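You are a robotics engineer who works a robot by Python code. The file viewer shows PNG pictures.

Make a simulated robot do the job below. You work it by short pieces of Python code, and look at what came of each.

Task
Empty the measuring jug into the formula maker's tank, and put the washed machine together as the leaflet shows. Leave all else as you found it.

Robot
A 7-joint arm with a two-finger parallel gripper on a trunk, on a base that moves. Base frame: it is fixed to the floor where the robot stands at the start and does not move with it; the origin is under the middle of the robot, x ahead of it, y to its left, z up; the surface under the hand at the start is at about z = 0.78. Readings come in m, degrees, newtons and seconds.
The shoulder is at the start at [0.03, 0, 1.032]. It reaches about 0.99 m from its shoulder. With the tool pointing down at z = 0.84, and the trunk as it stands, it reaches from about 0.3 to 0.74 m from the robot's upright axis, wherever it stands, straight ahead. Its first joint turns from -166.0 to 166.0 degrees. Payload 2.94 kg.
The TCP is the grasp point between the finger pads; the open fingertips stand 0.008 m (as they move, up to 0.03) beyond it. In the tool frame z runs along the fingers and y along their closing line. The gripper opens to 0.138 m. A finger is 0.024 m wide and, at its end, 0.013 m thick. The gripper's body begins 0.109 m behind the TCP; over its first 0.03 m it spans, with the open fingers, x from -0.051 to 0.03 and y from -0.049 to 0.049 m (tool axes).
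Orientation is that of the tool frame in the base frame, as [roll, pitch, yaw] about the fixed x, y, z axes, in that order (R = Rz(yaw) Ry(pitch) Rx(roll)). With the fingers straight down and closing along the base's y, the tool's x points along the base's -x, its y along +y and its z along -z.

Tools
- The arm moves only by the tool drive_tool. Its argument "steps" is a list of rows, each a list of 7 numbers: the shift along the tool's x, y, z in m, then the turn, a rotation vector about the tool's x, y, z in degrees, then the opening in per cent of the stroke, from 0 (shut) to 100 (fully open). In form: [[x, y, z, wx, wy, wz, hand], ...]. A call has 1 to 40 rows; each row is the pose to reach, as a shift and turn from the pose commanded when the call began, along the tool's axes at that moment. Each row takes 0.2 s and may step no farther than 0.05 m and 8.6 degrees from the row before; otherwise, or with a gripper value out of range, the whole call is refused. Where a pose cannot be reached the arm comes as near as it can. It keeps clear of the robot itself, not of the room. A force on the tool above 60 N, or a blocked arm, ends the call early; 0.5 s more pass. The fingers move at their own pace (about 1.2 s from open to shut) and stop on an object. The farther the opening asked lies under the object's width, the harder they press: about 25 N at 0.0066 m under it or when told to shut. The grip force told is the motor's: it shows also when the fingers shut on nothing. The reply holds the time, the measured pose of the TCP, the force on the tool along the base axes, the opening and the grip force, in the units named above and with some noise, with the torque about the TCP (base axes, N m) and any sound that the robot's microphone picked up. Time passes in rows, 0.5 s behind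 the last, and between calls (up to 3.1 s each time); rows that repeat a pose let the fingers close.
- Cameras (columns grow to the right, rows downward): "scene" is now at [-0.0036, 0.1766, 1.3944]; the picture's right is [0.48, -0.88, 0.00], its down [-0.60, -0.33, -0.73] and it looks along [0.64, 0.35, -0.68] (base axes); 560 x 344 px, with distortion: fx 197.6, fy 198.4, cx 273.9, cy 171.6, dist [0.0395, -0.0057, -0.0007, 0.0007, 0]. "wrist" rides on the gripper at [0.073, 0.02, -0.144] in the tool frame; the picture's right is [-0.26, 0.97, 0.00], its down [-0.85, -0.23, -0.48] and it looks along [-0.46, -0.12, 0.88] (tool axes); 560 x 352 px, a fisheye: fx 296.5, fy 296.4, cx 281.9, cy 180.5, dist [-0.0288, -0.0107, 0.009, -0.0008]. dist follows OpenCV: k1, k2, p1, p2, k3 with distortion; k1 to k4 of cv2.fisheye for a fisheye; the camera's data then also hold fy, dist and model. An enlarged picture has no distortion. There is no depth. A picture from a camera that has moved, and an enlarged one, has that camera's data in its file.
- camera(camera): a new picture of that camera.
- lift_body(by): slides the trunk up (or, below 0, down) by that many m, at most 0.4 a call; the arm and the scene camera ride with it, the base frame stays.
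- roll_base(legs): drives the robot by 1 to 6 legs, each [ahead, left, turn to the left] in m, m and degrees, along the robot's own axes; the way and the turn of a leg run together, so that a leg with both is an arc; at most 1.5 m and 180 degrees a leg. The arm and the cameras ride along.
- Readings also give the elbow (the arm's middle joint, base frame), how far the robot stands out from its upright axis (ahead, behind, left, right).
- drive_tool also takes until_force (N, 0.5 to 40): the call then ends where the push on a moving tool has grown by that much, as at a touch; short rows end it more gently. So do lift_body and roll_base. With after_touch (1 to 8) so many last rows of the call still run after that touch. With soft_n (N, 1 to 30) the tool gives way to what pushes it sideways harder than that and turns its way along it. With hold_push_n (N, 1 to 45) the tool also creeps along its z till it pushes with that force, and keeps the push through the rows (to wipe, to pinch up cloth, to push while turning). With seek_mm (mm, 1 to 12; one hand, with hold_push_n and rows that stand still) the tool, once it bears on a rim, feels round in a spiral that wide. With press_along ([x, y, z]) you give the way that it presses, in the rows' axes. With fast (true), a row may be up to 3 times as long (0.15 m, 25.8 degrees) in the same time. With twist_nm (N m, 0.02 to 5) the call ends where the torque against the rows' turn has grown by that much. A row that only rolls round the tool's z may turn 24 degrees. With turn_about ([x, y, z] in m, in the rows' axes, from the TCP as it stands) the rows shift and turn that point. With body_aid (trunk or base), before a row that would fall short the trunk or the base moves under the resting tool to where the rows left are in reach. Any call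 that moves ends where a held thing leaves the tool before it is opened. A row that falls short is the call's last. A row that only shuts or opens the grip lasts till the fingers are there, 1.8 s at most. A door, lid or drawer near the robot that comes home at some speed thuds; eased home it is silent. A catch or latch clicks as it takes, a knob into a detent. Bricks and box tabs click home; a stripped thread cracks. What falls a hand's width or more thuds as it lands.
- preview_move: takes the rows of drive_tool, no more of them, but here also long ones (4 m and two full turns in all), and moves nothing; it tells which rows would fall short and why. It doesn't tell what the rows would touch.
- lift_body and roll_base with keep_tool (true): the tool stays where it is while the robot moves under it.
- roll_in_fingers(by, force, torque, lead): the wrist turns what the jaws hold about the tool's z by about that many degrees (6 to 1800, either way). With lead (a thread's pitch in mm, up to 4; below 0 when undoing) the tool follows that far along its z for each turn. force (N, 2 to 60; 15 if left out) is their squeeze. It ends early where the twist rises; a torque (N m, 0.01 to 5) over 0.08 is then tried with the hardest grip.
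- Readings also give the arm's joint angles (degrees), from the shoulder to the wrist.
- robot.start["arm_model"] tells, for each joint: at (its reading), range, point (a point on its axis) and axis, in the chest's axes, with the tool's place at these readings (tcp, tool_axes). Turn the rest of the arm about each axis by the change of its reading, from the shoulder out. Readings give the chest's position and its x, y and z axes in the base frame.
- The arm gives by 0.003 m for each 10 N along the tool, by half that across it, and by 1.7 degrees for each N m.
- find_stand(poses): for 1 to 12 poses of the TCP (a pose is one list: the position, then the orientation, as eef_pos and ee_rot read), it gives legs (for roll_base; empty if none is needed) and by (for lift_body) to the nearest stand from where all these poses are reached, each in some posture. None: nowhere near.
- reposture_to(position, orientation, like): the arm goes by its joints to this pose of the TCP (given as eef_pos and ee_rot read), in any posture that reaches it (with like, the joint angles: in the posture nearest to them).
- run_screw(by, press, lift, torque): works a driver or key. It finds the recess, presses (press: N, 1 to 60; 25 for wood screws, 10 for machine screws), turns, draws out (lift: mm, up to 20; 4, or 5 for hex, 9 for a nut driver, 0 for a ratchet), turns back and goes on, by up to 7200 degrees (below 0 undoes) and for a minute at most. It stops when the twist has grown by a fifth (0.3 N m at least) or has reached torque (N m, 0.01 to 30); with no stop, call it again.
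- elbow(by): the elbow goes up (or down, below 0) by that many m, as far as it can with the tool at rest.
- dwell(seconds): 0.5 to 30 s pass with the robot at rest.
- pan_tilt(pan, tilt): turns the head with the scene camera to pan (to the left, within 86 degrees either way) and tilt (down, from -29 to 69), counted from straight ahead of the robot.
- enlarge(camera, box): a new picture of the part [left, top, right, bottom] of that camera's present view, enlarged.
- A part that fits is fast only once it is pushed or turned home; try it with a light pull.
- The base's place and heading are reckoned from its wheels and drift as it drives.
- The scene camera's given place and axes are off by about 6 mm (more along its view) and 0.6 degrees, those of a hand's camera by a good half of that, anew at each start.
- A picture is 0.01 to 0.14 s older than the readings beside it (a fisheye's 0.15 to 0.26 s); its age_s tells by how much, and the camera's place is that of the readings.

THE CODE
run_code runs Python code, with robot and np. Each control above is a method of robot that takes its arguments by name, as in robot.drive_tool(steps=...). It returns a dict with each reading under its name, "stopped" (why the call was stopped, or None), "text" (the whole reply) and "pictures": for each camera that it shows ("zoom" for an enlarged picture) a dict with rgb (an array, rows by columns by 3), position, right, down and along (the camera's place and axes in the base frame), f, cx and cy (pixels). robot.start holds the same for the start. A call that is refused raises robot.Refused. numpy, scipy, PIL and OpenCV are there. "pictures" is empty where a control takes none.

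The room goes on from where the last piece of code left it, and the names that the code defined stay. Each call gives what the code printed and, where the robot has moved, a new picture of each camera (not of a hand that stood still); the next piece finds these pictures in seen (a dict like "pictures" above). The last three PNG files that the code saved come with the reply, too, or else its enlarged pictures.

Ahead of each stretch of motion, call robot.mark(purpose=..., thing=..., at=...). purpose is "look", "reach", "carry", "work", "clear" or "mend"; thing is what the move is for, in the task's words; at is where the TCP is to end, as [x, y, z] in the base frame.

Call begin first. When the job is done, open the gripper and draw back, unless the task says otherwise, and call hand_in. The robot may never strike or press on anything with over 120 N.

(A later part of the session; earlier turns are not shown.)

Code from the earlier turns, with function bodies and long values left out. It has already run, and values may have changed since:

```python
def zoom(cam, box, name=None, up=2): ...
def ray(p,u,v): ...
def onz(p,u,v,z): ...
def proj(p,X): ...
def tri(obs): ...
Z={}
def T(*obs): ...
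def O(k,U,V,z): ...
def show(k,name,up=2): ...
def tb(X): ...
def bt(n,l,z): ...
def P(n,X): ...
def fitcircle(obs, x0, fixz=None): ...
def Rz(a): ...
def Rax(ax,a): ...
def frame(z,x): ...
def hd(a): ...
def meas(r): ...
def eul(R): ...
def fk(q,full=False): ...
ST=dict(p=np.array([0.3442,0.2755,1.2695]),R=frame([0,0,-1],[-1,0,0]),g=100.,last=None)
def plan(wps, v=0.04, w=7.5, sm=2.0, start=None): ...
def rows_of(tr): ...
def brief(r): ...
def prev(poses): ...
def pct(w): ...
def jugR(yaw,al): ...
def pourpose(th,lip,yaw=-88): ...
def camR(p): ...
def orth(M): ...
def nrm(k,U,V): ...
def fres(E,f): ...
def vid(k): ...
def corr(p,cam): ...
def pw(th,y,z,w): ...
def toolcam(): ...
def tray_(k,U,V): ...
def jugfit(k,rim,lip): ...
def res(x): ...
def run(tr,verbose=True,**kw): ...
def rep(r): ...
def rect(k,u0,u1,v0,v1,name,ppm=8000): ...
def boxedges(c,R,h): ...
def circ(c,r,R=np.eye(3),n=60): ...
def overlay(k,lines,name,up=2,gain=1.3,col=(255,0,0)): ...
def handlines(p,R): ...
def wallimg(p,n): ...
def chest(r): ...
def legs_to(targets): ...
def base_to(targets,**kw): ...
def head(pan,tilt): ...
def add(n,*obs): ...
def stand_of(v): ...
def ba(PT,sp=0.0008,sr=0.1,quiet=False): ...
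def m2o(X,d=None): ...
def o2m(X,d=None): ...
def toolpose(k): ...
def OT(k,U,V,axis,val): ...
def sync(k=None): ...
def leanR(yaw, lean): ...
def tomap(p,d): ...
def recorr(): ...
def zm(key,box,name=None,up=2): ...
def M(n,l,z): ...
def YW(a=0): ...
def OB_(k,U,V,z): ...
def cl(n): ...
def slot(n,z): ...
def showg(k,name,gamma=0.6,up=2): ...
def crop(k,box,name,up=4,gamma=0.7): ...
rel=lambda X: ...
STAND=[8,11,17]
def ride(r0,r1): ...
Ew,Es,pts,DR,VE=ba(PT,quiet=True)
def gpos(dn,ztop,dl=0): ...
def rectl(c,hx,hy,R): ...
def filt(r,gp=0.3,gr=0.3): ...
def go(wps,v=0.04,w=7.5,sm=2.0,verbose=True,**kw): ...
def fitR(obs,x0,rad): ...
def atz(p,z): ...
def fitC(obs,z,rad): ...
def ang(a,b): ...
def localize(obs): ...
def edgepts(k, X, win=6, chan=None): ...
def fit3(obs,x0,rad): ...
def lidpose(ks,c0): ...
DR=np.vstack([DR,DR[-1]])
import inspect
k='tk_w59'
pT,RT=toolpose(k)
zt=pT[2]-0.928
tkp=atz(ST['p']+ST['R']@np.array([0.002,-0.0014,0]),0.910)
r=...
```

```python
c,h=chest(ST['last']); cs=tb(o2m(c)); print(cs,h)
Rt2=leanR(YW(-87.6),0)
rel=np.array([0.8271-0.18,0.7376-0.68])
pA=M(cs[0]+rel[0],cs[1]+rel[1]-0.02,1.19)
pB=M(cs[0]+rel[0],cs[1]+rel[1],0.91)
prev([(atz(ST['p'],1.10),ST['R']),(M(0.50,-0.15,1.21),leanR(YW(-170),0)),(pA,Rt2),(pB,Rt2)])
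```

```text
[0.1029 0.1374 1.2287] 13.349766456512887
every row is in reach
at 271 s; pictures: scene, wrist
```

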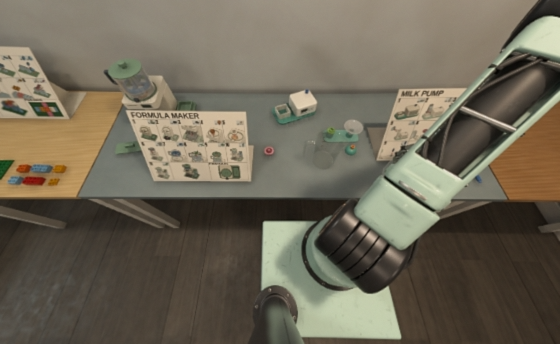

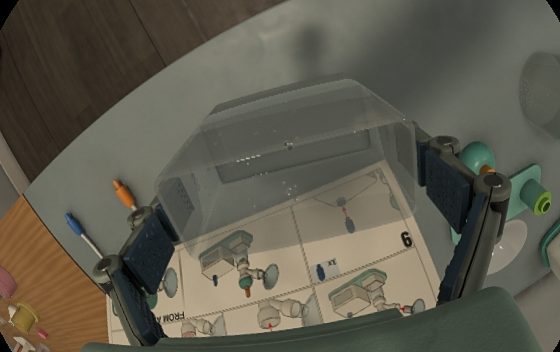

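```python
SK=np.array([0.8271,0.7376])
robot.mark(purpose='carry',thing='tank',at=list(map(float,M(SK[0],SK[1],0.9235))))
pA=atz(pA,1.205)
r=go([dict(p=atz(ST['p'],0.93),v=0.012),dict(p=atz(ST['p'],1.07),v=0.035),dict(p=M(0.50,-0.15,1.19),R=leanR(YW(-165),0),v=0.035),dict(p=pA,R=Rt2,v=0.035)],w=6,sm=4)
zm('tk_w61',[100,0,460,352],'a.png')
```

```text
clock: 277.5 | eef_pos: [0.6877, 0.361, 1.2029] | ee_rot: [-179.8, -0.2, -74.2] | contact_force: [-0.4, 0.1, -4.9] | wrist_torque: [-0.01, 0.0, 0.03] | opening: 0.13 | finger_force: 24.8 | joint angles: [4.4, 43.2, 17.4, 52.5, -12.1, 85.6, -83.0] | trunk travel left (down, up): [-0.448, 0.006] | robot x, y, heading: [0.0683, 0.1703, 13.4] | stands out: [0.738, 0.283, 0.283, 0.283] | chest position: [0.0676, 0.1716, 1.2287]
   cmd [0.6881 0.3584 1.205 ] err [-0.0004  0.0026 -0.0021] [-0.14 -0.25 -0.03]
at 277 s; pictures: scene, wrist, a.png
```

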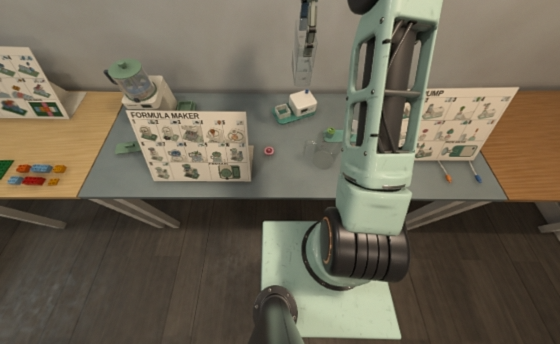

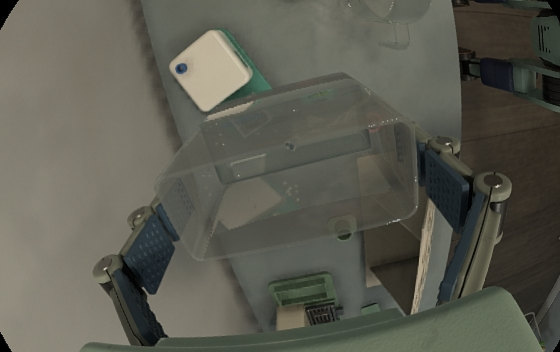

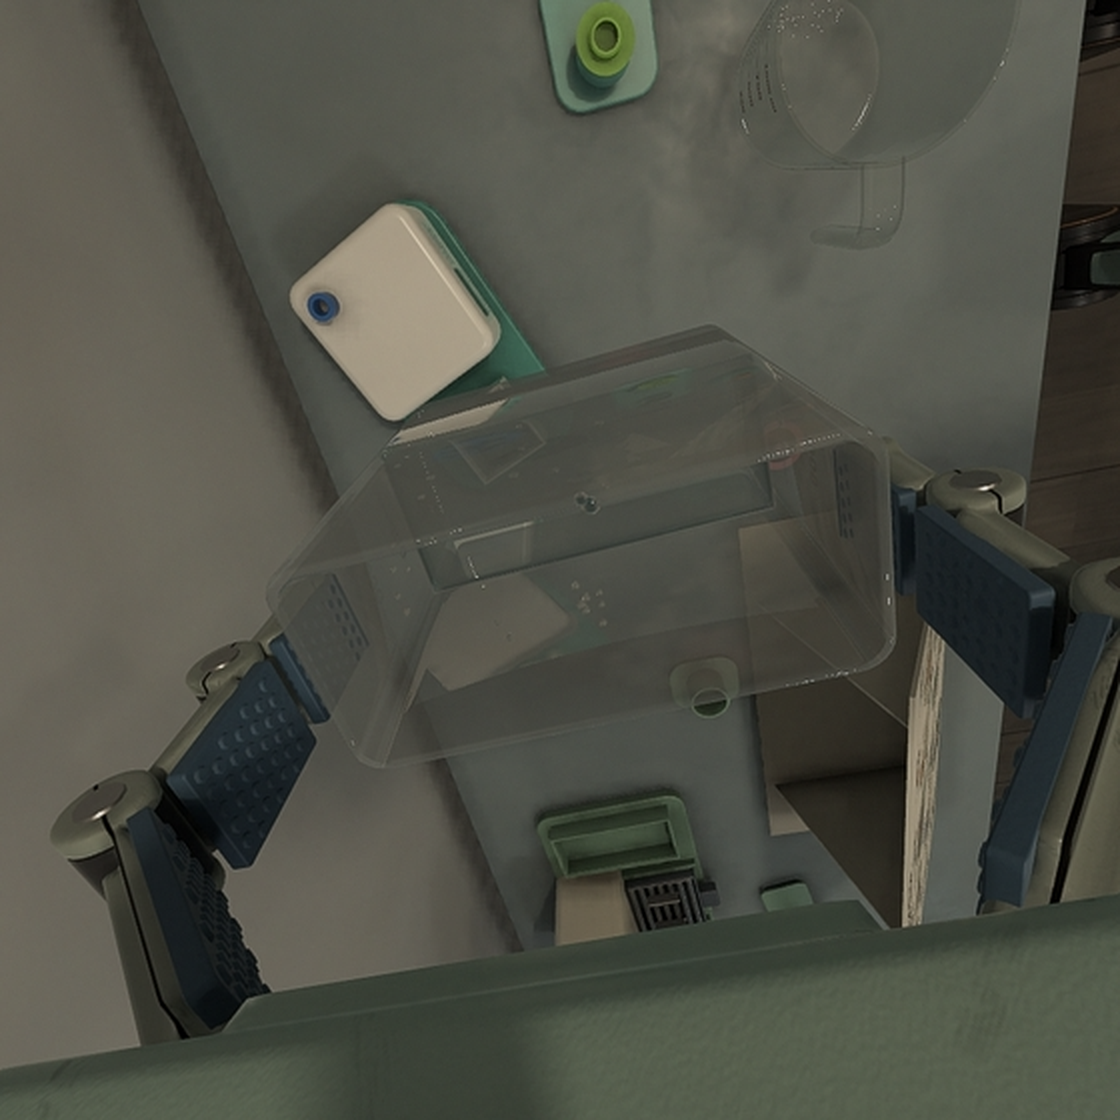

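```python
r=base_to([(M(0.18,0.68,0),13.5)])
STAND.append(62); DR=np.vstack([DR,DR[-1]])
zm('tk_w62',[100,0,460,352],'a.png')
zm('tk_s62',[180,0,400,220],'b.png')
```

```text
legs [[0.077 0.543 0.15 ]]
clock: 282.6 | eef_pos: [0.6311, 0.9137, 1.2029] | ee_rot: [-179.9, -0.2, -73.3] | contact_force: [0.5, 0.4, -4.8] | wrist_torque: [-0.02, 0.0, 0.02] | opening: 0.13 | finger_force: 24.2 | joint angles: [4.4, 43.1, 17.4, 52.5, -12.1, 85.6, -83.0] | trunk travel left (down, up): [-0.448, 0.006] | robot x, y, heading: [0.013, 0.7161, 14.4] | stands out: [0.738, 0.283, 0.283, 0.283] | chest position: [0.0132, 0.7138, 1.2274]
   cmd [0.6314 0.9118 1.2045] err [-0.0003  0.0019 -0.0016] [-0.13 -0.09 -0.19]
   stand [0.1795 0.691  1.2274] 14.41839495273283
at 283 s; pictures: scene, wrist, a.png, b.png
```

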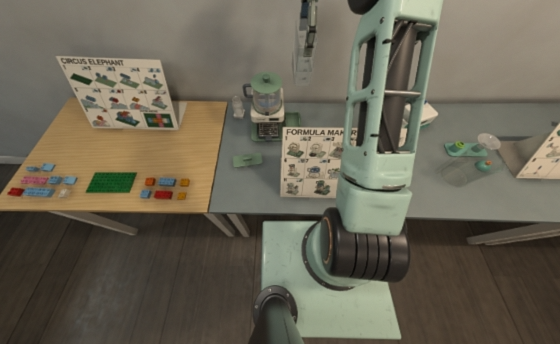

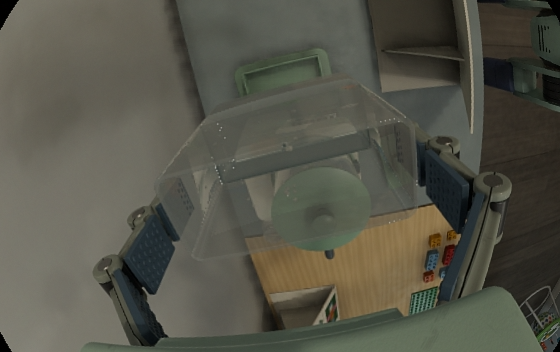

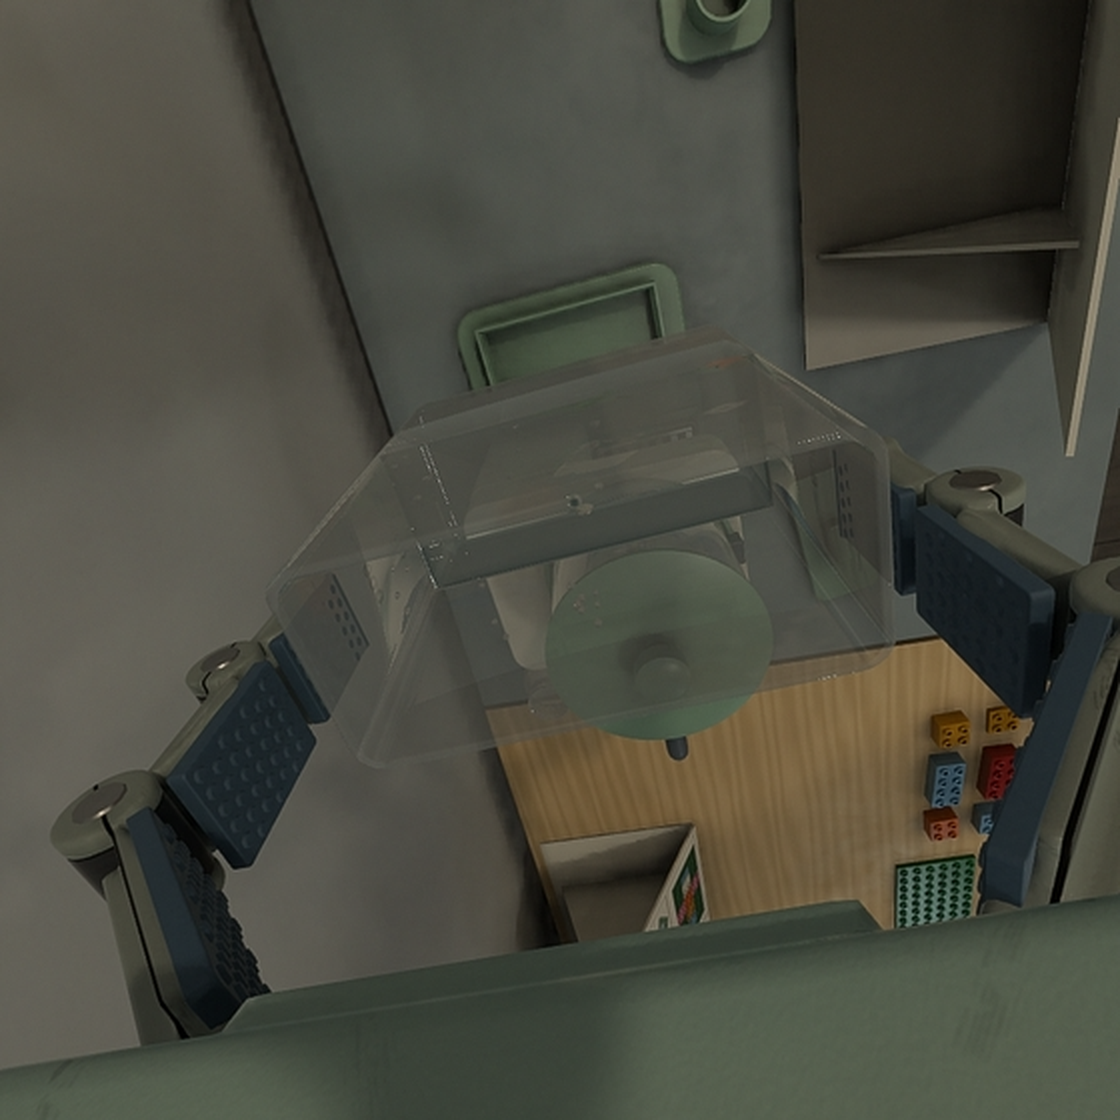

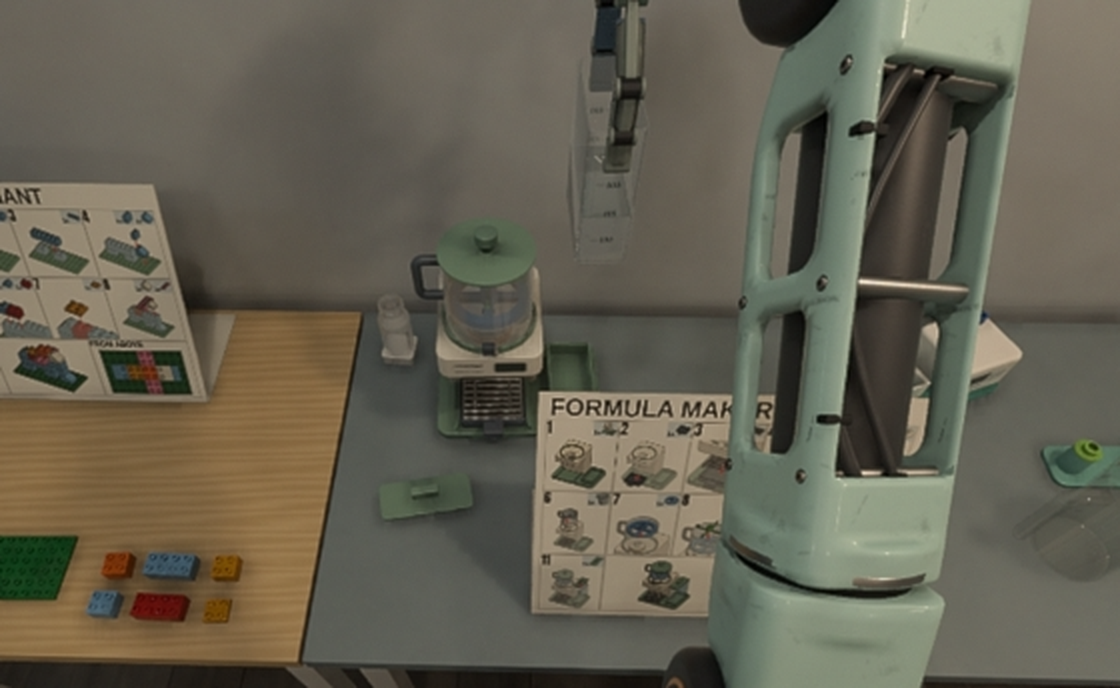

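```python
zm('so_w62',[220,30,360,130],'a.png')
zm('so_s62',[235,60,325,150],'b.png')
for n_ in ['sockBR','sockFR','sockBL','lTL','lfoot','lBL','display','tlid','green']:
    print(n_,tb(pts[n_]),[ (k,np.round(proj(Z[k],np.array([pts[n_]]))[0]*2)) for k in ['so_w62','tk_w62','so_s62','tk_s62']])
```

```text
sockBR [0.8978 0.7068 0.8177] [('so_w62', array([192., 556.])), ('tk_w62', array([474., 333.])), ('so_s62', array([699., 390.])), ('tk_s62', array([587., 342.]))]
sockFR [0.7584 0.7006 0.817 ] [('so_w62', array([768., 397.])), ('tk_w62', array([654., 283.])), ('so_s62', array([718., 559.])), ('tk_s62', array([595., 412.]))]
sockBL [0.8958 0.7746 0.8166] [('so_w62', array([273., 831.])), ('tk_w62', array([500., 419.])), ('so_s62', array([596., 392.])), ('tk_s62', array([545., 343.]))]
lTL [0.6007 0.7956 1.0445] [('so_w62', array([2090.,  953.])), ('tk_w62', array([1068.,  457.])), ('so_s62', array([576., 510.])), ('tk_s62', array([536., 392.]))]
lfoot [0.639  0.3758 0.783 ] [('so_w62', array([ 1171., -1849.])), ('tk_w62', array([ 780., -419.])), ('so_s62', array([1264.,  762.])), ('tk_s62', array([820., 495.]))]
lBL [0.4494 0.796  0.7844] [('so_w62', array([2034.,  520.])), ('tk_w62', array([1051.,  322.])), ('so_s62', array([ 559., 1048.])), ('tk_s62', array([529., 613.]))]
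display [0.7377 0.8296 0.9315] [('so_w62', array([1015., 1073.])), ('tk_w62', array([732., 494.])), ('so_s62', array([507., 452.])), ('tk_s62', array([508., 367.]))]
tlid [0.6239 0.9484 0.8061] [('so_w62', array([1362., 1227.])), ('tk_w62', array([840., 543.])), ('so_s62', array([300., 748.])), ('tk_s62', array([423., 489.]))]
green [0.6947 0.0037 0.8321] [('so_w62', array([   242., -10698.])), ('tk_w62', array([  490., -3186.])), ('so_s62', array([1921.,  646.])), ('tk_s62', array([1091.,  448.]))]
at 283 s; pictures: a.png, b.png
```

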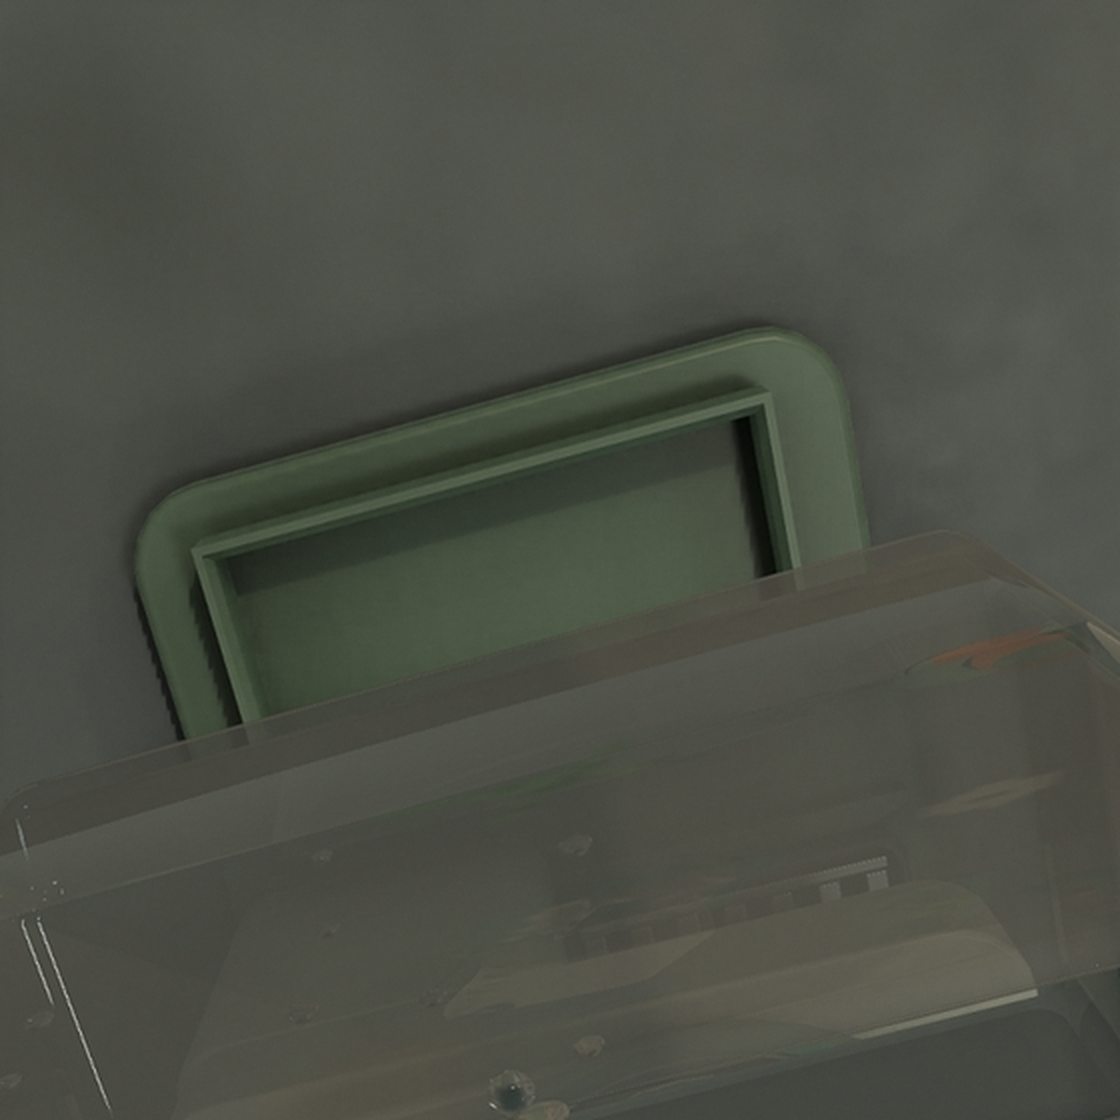

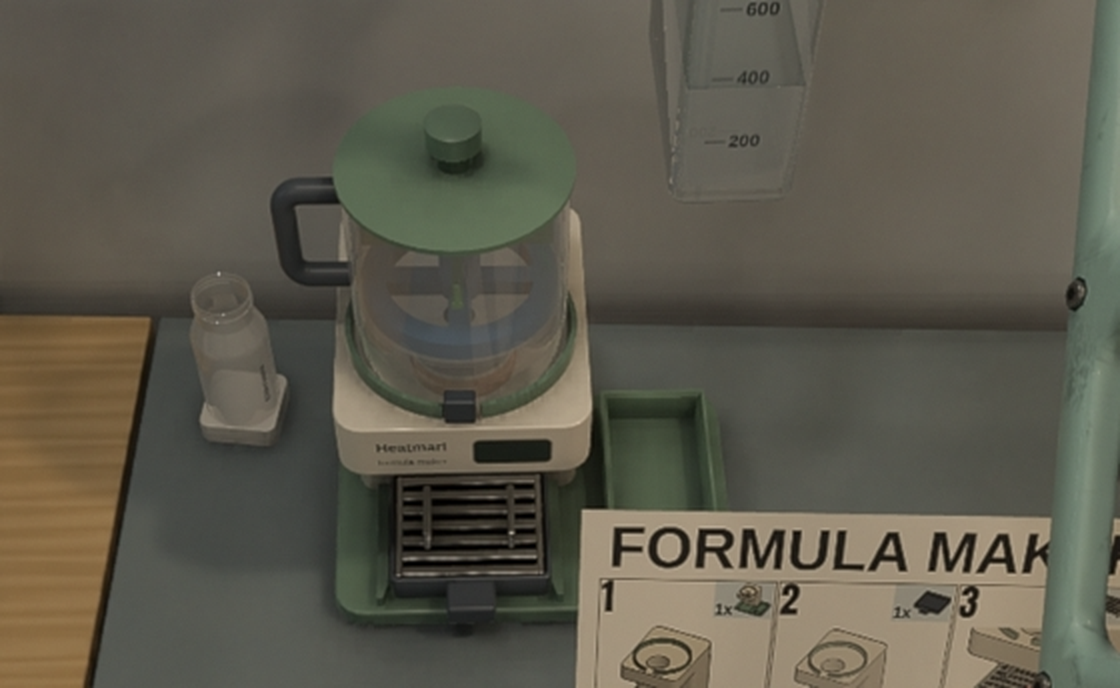

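```python
localize([('sockBR','so_w62',191,549),('sockFR','so_w62',769,389),('lTL','tk_w62',1070,456),('lTL','so_s62',581,510),('sockBR','so_s62',705,391),('sockBL','so_s62',602,392),('display','so_s62',513,451),('tlid','tk_s62',425,488)])
A=OB_('so_w62',191,549,0.817);B=OB_('so_w62',769,389,0.817);print(A,B,np.degrees(np.arctan2(*(A-B)[[1,0]])))
k='tk_w62'
ztop=-(0.928-0.9087); zbot=ztop+0.147
for nm,(U,V) in dict(F1=(300,565),F2=(850,430),B1=(400,765),B2=(860,673),L1=(270,600),L2=(345,750),R1=(888,460),R2=(895,640)).items(): print(nm,OT(k,U,V,2,ztop))
for nm,(U,V) in dict(b1=(40,781),b2=(920,532)).items(): print(nm,OT('so_w62',U,V,2,zbot),OT('so_w62',U,V,2,zbot-0.002))
print(toolpose(k)[0],tb(o2m(toolpose(k)[0])))
pT,RT=toolpose(k)
def tanklines(pT,RT,x=0,y=0):
    top=rectl(pT+RT@np.array([x,y,ztop]),0.029,0.065,RT); bot=rectl(pT+RT@np.array([x,y,zbot]),0.029,0.065,RT)
    top=np.array([o2m(q) for q in top]);bot=np.array([o2m(q) for q in bot])
    return [top,bot]+[[a,b] for a,b in zip(top[:4],bot[:4])]
overlay('tk_s62',tanklines(pT,RT),'a.png'); overlay('so_s62',tanklines(pT,RT),'b.png')
```

```text
drift [-0.0026  0.0105 -0.3884] [0.0018 0.001  0.0014 0.0004 0.0006 0.0006 0.001  0.0017]
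[0.898  0.7086 0.817 ] [0.7582 0.7016 0.817 ] 2.8828717226322933
F1 [ 0.0272 -0.0549 -0.0193]
F2 [ 0.0263  0.0585 -0.0193]
B1 [-0.0307 -0.0558 -0.0193]
B2 [-0.0317  0.057  -0.0193]
L1 [ 0.0211 -0.0649 -0.0193]
L2 [-0.0226 -0.0671 -0.0193]
R1 [ 0.0184  0.0652 -0.0193]
R2 [-0.0245  0.0651 -0.0193]
b1 [ 0.0275 -0.0567  0.1277] [ 0.0279 -0.0562  0.1257]
b2 [0.0278 0.0569 0.1277] [0.0281 0.0566 0.1257]
[0.63   0.914  1.2036] [0.8228 0.7318 1.2036]
at 283 s; pictures: a.png, b.png
```

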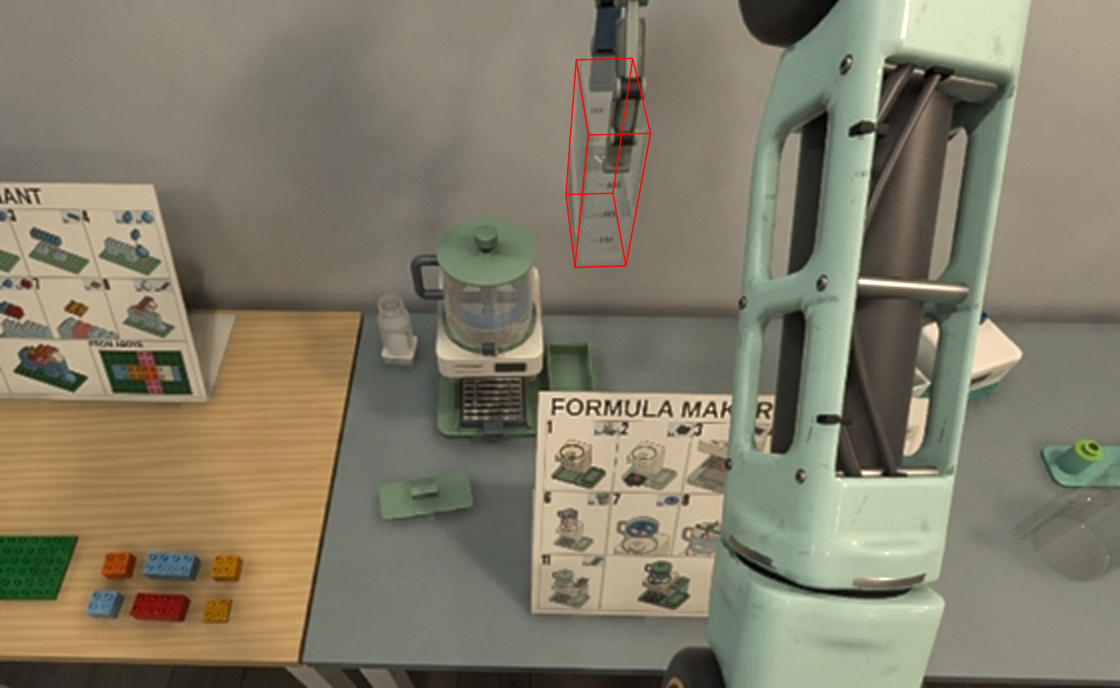

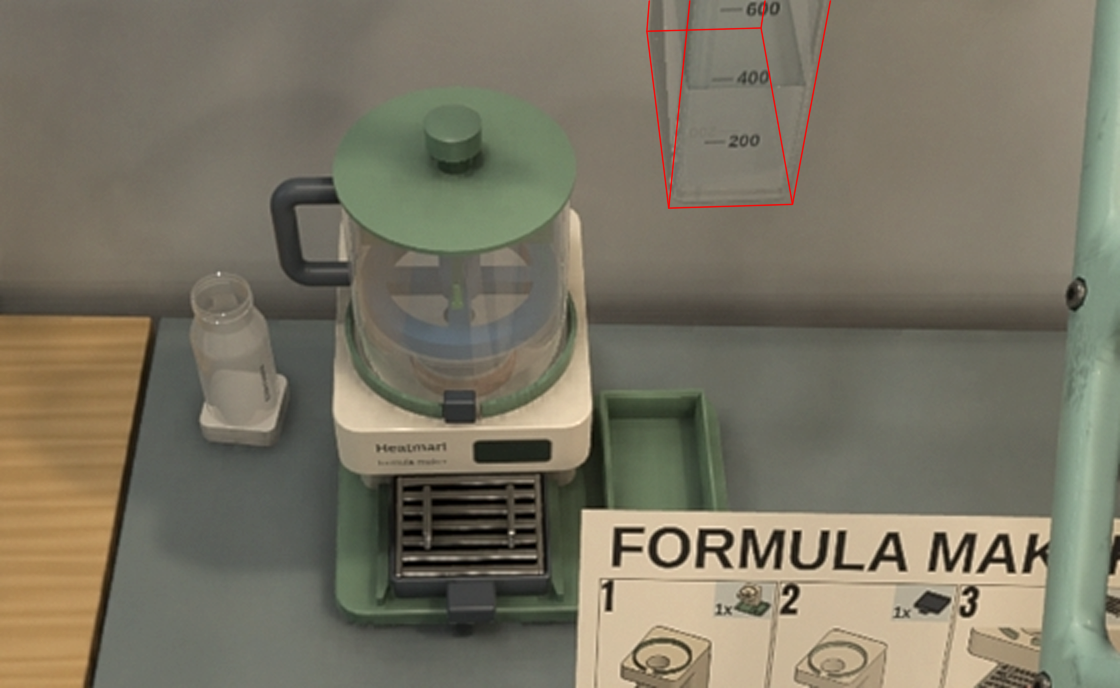

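```python
Rt2=leanR(YW(-87.4),0)
ps_=M(0.8271,0.7368,0.960)
r=go([dict(p=atz(ps_,1.15),R=Rt2,v=0.025),dict(p=ps_,v=0.028)],sm=3)
zm('so_w63',[190,20,390,170],'a.png')
zm('so_s63',[255,70,325,140],'b.png')
```

```text
clock: 285.5 | eef_pos: [0.6327, 0.9219, 0.9582] | ee_rot: [-179.8, -0.2, -74.2] | contact_force: [-0.4, 0.3, -4.2] | wrist_torque: [0.0, -0.01, -0.02] | opening: 0.13 | finger_force: 24.7 | joint angles: [3.8, 56.5, 14.6, 69.2, -15.0, 55.9, -78.5] | trunk travel left (down, up): [-0.448, 0.006] | robot x, y, heading: [0.013, 0.716, 14.4] | stands out: [0.742, 0.283, 0.283, 0.283] | chest position: [0.013, 0.7133, 1.2275]
   cmd [0.6331 0.9198 0.96  ] err [-0.0004  0.0021 -0.0018] [-0.14 -0.25  0.09]
at 285 s; pictures: scene, wrist, a.png, b.png
```

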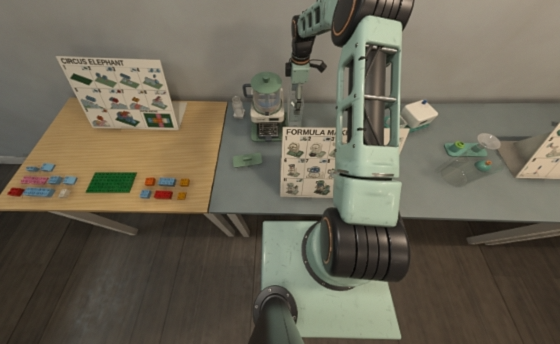

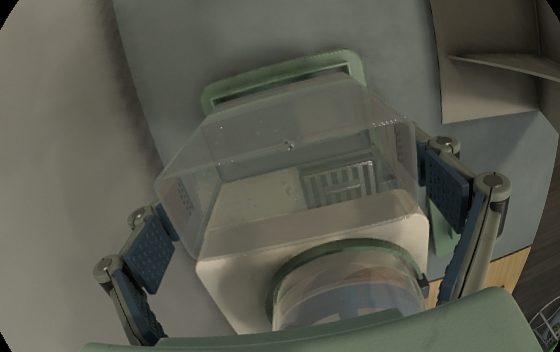

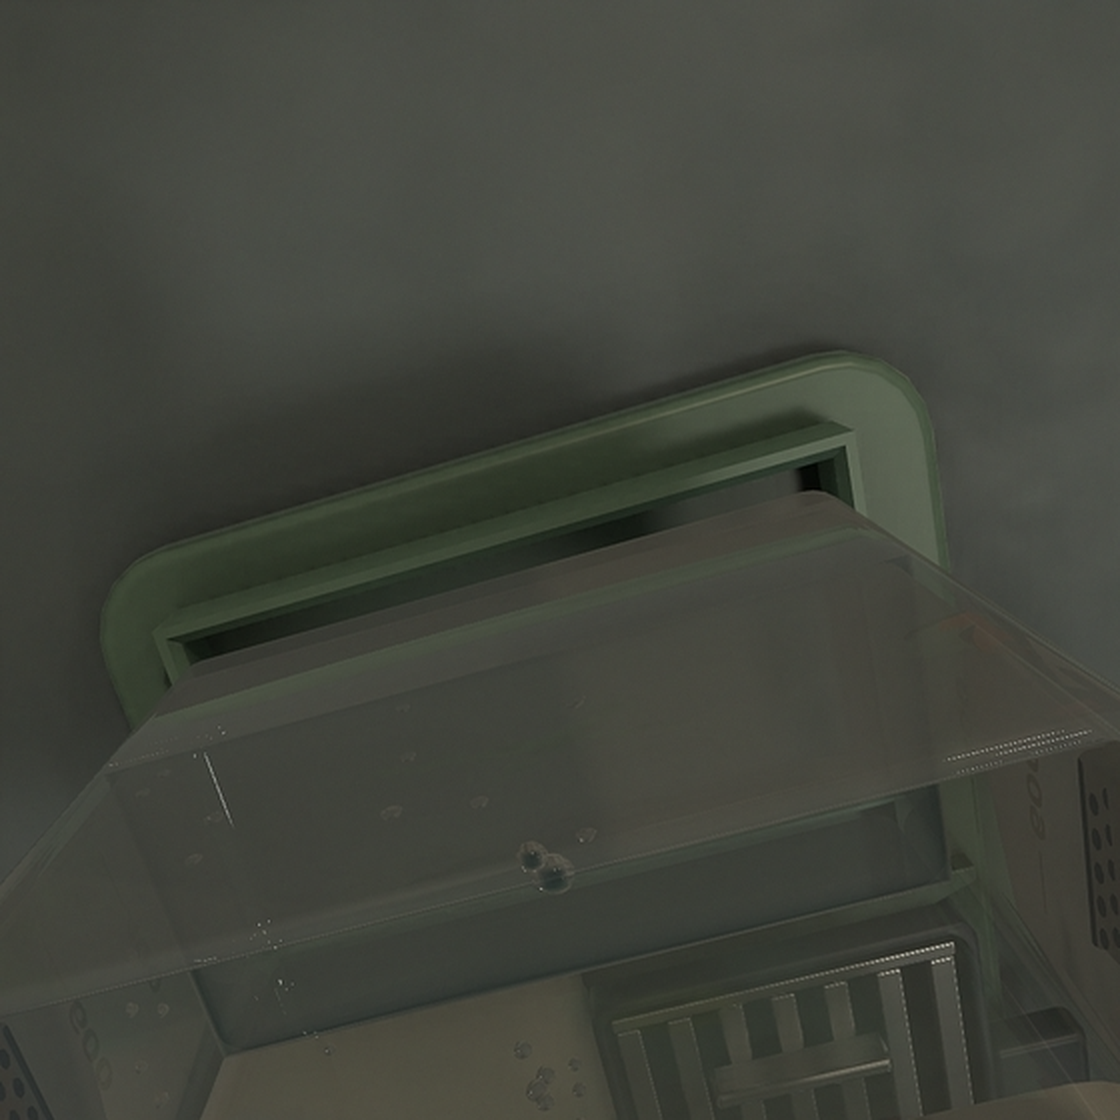

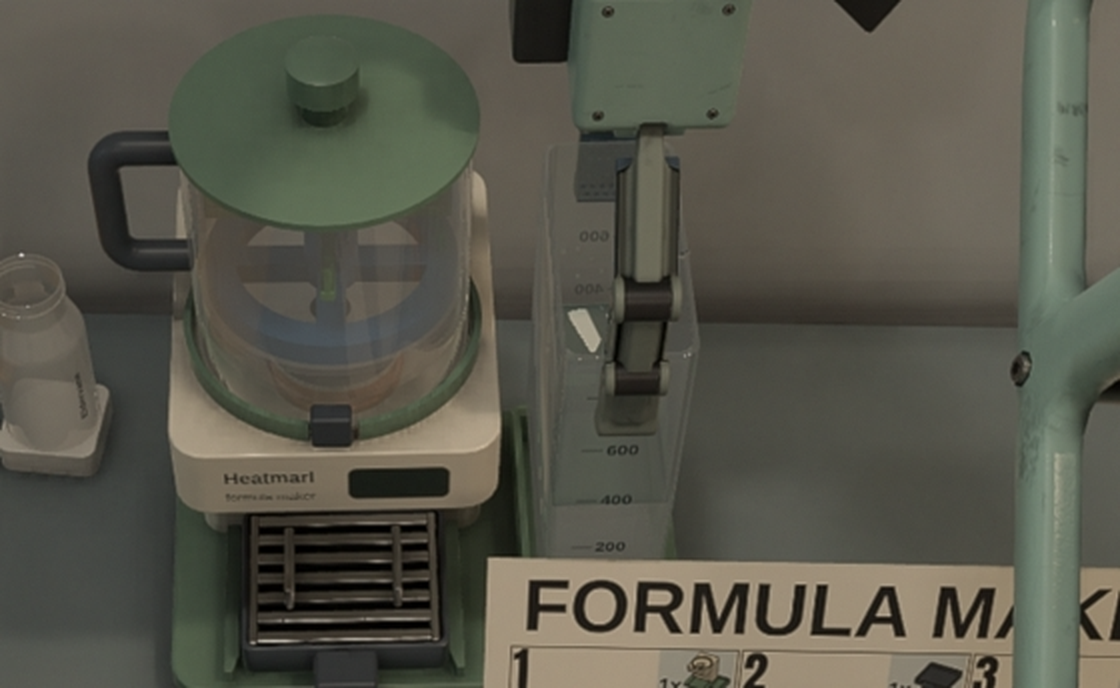

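```python
k='so_w63'; pT,RT=toolpose(k); zr=pT[2]-0.817
for nm,(U,V) in dict(BR=(152,632),FR=(854,431)).items(): print(nm,OT(k,U,V,2,zr),OB_(k,U,V,0.817))
for nm,(U,V) in dict(iBR=(184,642),iFR=(834,457)).items(): print(nm,OT(k,U,V,2,zr+0.004))
for nm,(U,V) in dict(b1=(215,658),b2=(795,492)).items(): print(nm,OT(k,U,V,2,zbot))
```

```text
BR [ 0.0331 -0.069   0.1419] [0.8987 0.7081 0.817 ]
FR [0.0333 0.0711 0.1419] [0.7587 0.7013 0.817 ]
iBR [ 0.029  -0.0647  0.1459]
iFR [0.0292 0.0675 0.1459]
b1 [ 0.0274 -0.055   0.1277]
b2 [0.0279 0.0565 0.1277]
at 285 s; pictures: none, as the robot has not moved
```

```python
ps_=ST['p']+ST['R']@np.array([0.0003,0.0008,0])
r=go([dict(p=atz(ps_,0.954)),dict(p=atz(ps_,0.915))],v=0.003,sm=1,until_force=7)
print(r['stopped'],r['text'][:900])
zm('so_w64',[190,20,390,170],'a.png')
```

```text
clock: 289.0 | eef_pos: [0.6333, 0.9201, 0.9237] | ee_rot: [-179.9, -0.1, -74.2] | contact_force: [0.7, 0.0, -2.4] | wrist_torque: [0.05, 0.06, -0.02] | opening: 0.13 | finger_force: 24.7 | joint angles: [3.7, 59.9, 14.2, 68.7, -15.5, 53.1, -78.4] | trunk travel left (down, up): [-0.448, 0.006] | robot x, y, heading: [0.013, 0.716, 14.4] | stands out: [0.742, 0.283, 0.283, 0.283] | chest position: [0.0114, 0.7145, 1.2275] | stopped in row 15: the force on the tool changed by as much as was asked; the commanded pose now lies on the row's line, as far along as the tool got
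   cmd [0.6323 0.9198 0.9237] err [0.001  0.0003 0.    ] [-0.03 -0.06  0.07]
stopped in row 15: the force on the tool changed by as much as was asked; the commanded pose now lies on the row's line, as far along as the tool got clock: 289.0
eef_pos: [0.6333, 0.9201, 0.9237]
ee_rot: [-179.9, -0.1, -74.2]
contact_force: [0.7, 0.0, -2.4]
wrist_torque: [0.05, 0.06, -0.02]
opening: 0.13
finger_force: 24.7
joint angles: [3.7, 59.9, 14.2, 68.7, -15.5, 53.1, -78.4]
elbow: [0.3641, 0.7921, 1.379]
joints allow a turn about the tool's z of: [290.0, -110.0]
trunk travel left (down, up): [-0.448, 0.006]
robot x, y, heading: [0.013, 0.716, 14.4]
stands out: [0.742, 0.283, 0.283, 0.283]
chest position: [0.0114, 0.7145, 1.2275]
chest axes: [[0.9685, 0.2491, -0.0003], [-0.2491, 0.9685, 0.0], [0.0003, 0.0, 1.0]]
head pan, tilt: [0.1, 61.9]
stopped in row 15: the force on the tool changed by as much as was asked; the commanded pose now lies on the row's line, as far along as the tool got
at 289 s; pictures: scene, wrist, a.png
```

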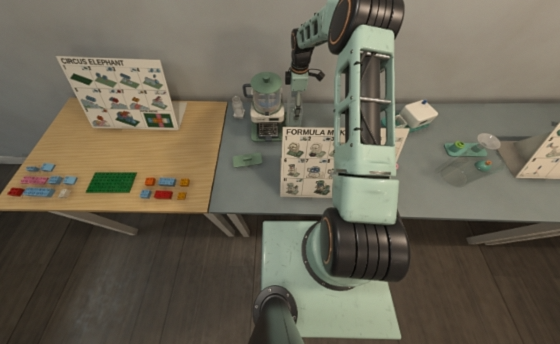

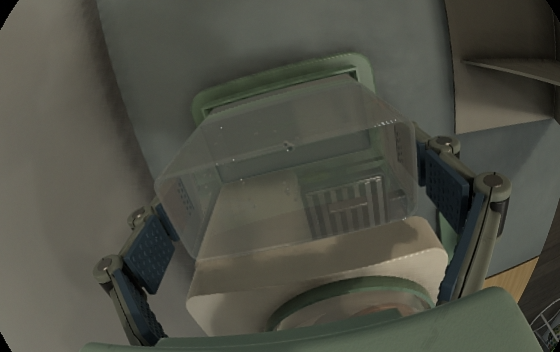

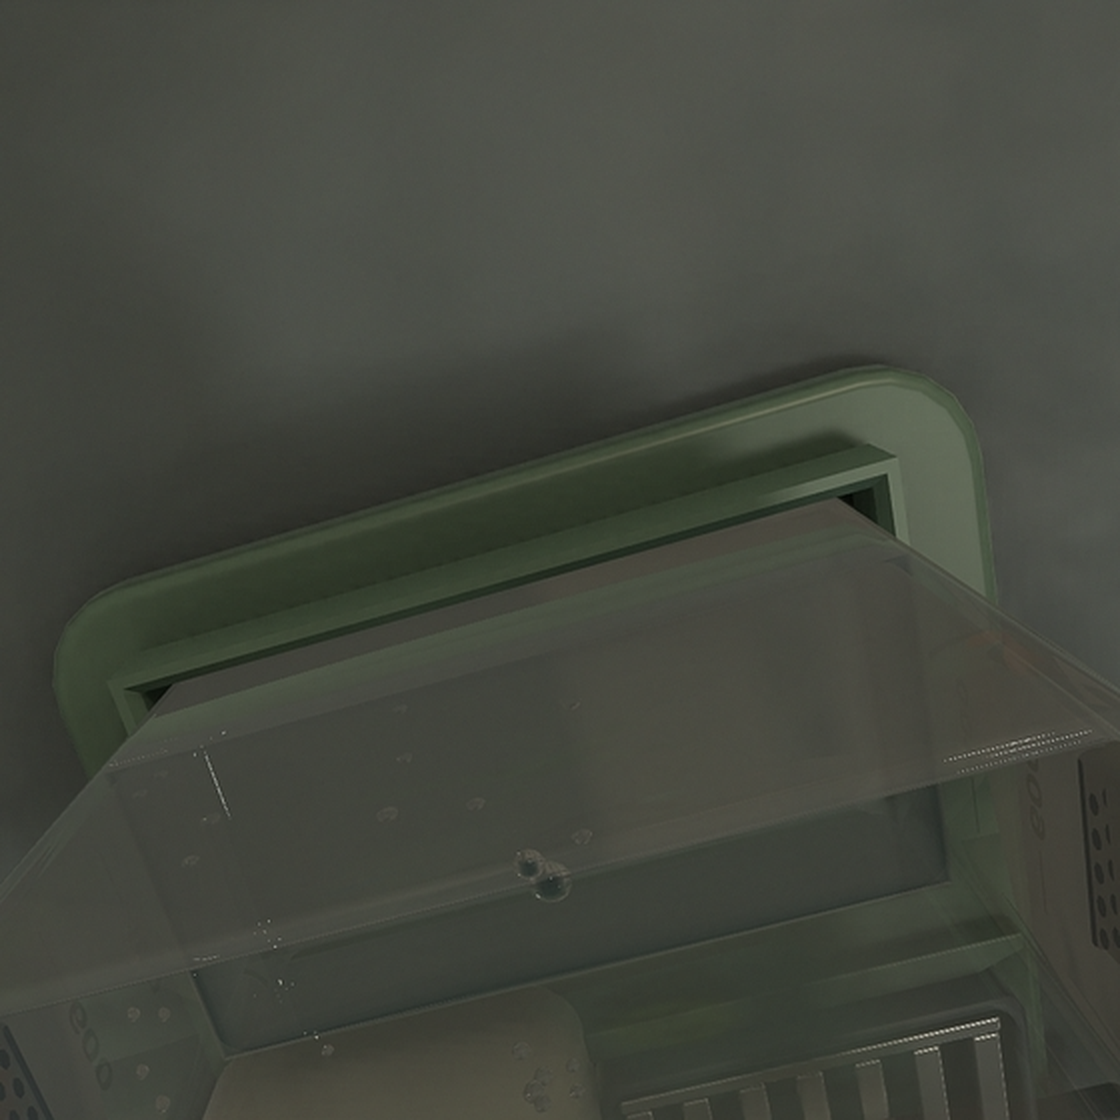

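```python
robot.mark(purpose='work',thing='tank',at=list(map(float,atz(ST['p'],0.9235))))
r=go([dict(p=atz(ST['p'],0.908))],v=0.003,sm=1,until_force=22)
print(r['text'][-500:])
zm('so_w65',[190,20,390,170],'a.png')
k='so_w65'; pT,RT=toolpose(k); print(pT)
```

```text
clock: 290.9 | eef_pos: [0.6328, 0.9206, 0.9223] | ee_rot: [-179.4, -0.1, -74.1] | contact_force: [-1.4, -0.8, -0.7] | wrist_torque: [0.08, -0.24, 0.0] | opening: 0.13 | finger_force: 24.8 | joint angles: [3.7, 59.7, 14.2, 69.4, -15.7, 52.2, -78.2] | trunk travel left (down, up): [-0.448, 0.006] | robot x, y, heading: [0.013, 0.716, 14.4] | stands out: [0.741, 0.283, 0.283, 0.283] | chest position: [0.011, 0.7144, 1.2274] | stopped in row 7: the force on the tool changed by as much as was asked; the commanded pose now lies on the row's line, as far along as the tool got
   cmd [0.6323 0.9198 0.9223] err [0.0005 0.0008 0.    ] [ 0.1  -0.54  0.17]
1.3804]
joints allow a turn about the tool's z of: [290.0, -110.0]
trunk travel left (down, up): [-0.448, 0.006]
robot x, y, heading: [0.013, 0.716, 14.4]
stands out: [0.741, 0.283, 0.283, 0.283]
chest position: [0.011, 0.7144, 1.2274]
chest axes: [[0.9685, 0.2491, 0.0002], [-0.2491, 0.9685, 0.0], [-0.0001, -0.0001, 1.0]]
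head pan, tilt: [0.1, 61.9]
stopped in row 7: the force on the tool changed by as much as was asked; the commanded pose now lies on the row's line, as far along as the tool got
[0.6314 0.9199 0.9222]
at 291 s; pictures: scene, wrist, a.png
```

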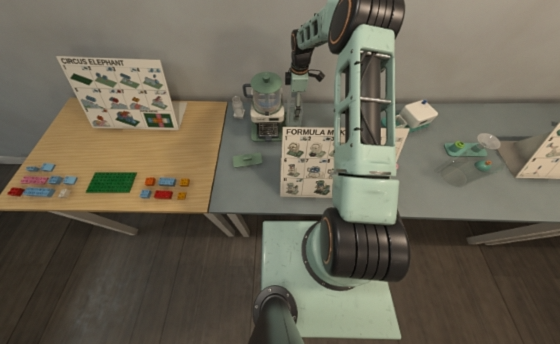

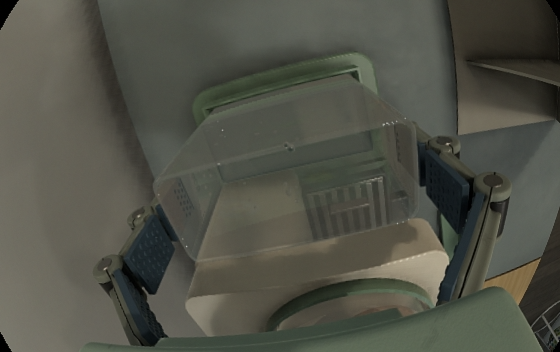

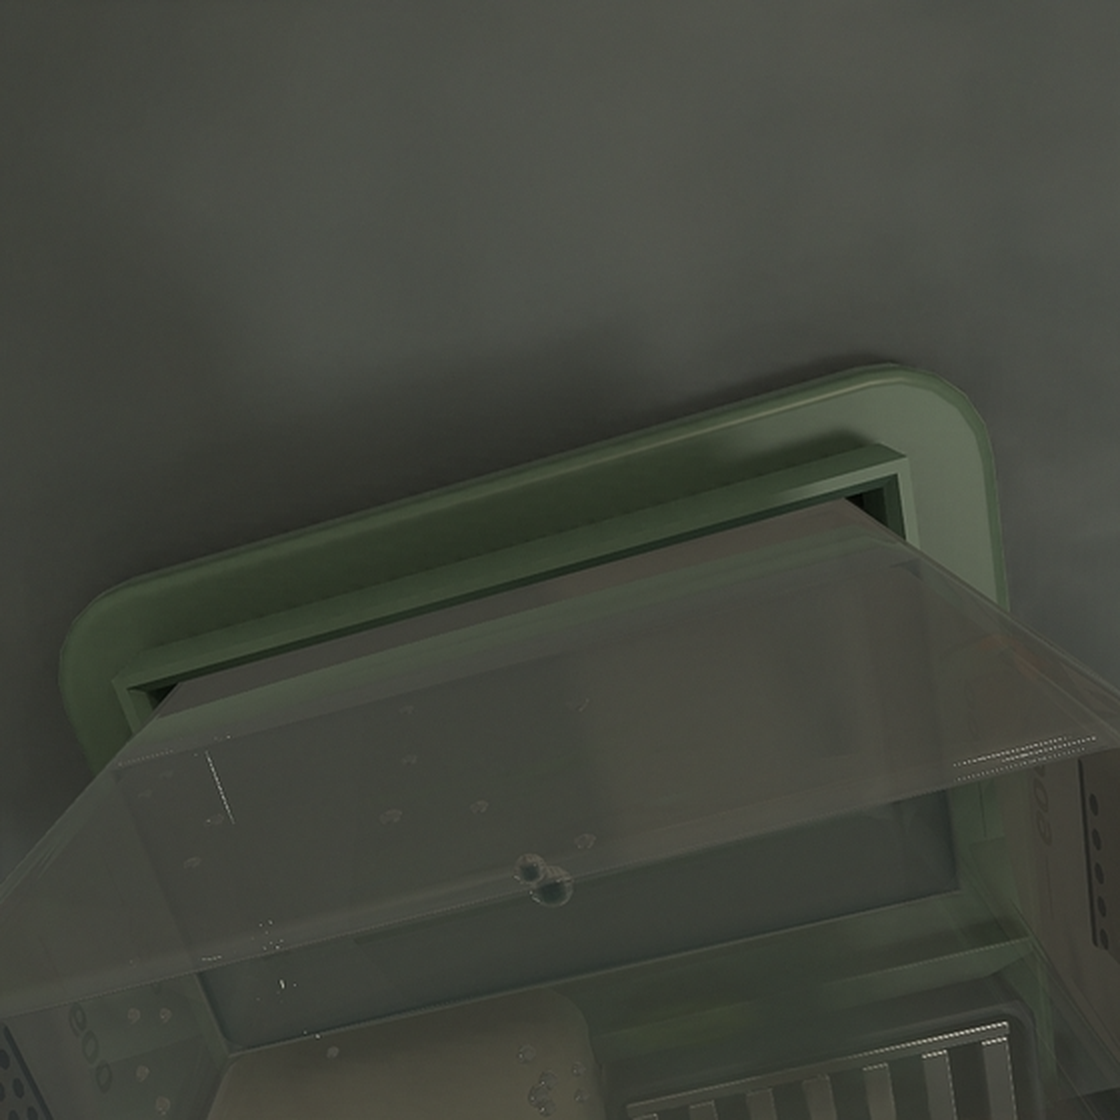

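```python
zm('tk_w65',[140,60,430,290],'a.png')
showg('tk_w65','a.png') if False else None
Rl2=leanR(YW(-79),0)
pl2=M(0.6239,0.9484,0.90)
prev([(atz(ST['p'],1.14),ST['R']),(atz(pl2,1.14),Rl2),(atz(pl2,0.82),Rl2),(atz(pl2,1.15),Rl2),(atz(ST['p'],1.15),leanR(YW(-177.4),0)),(atz(ST['p'],0.95),leanR(YW(-177.4),0))])
zm('tl_s65',[225,140,270,180],'b.png')
```

```text
every row is in reach
at 291 s; pictures: scene, wrist, a.png, b.png
```

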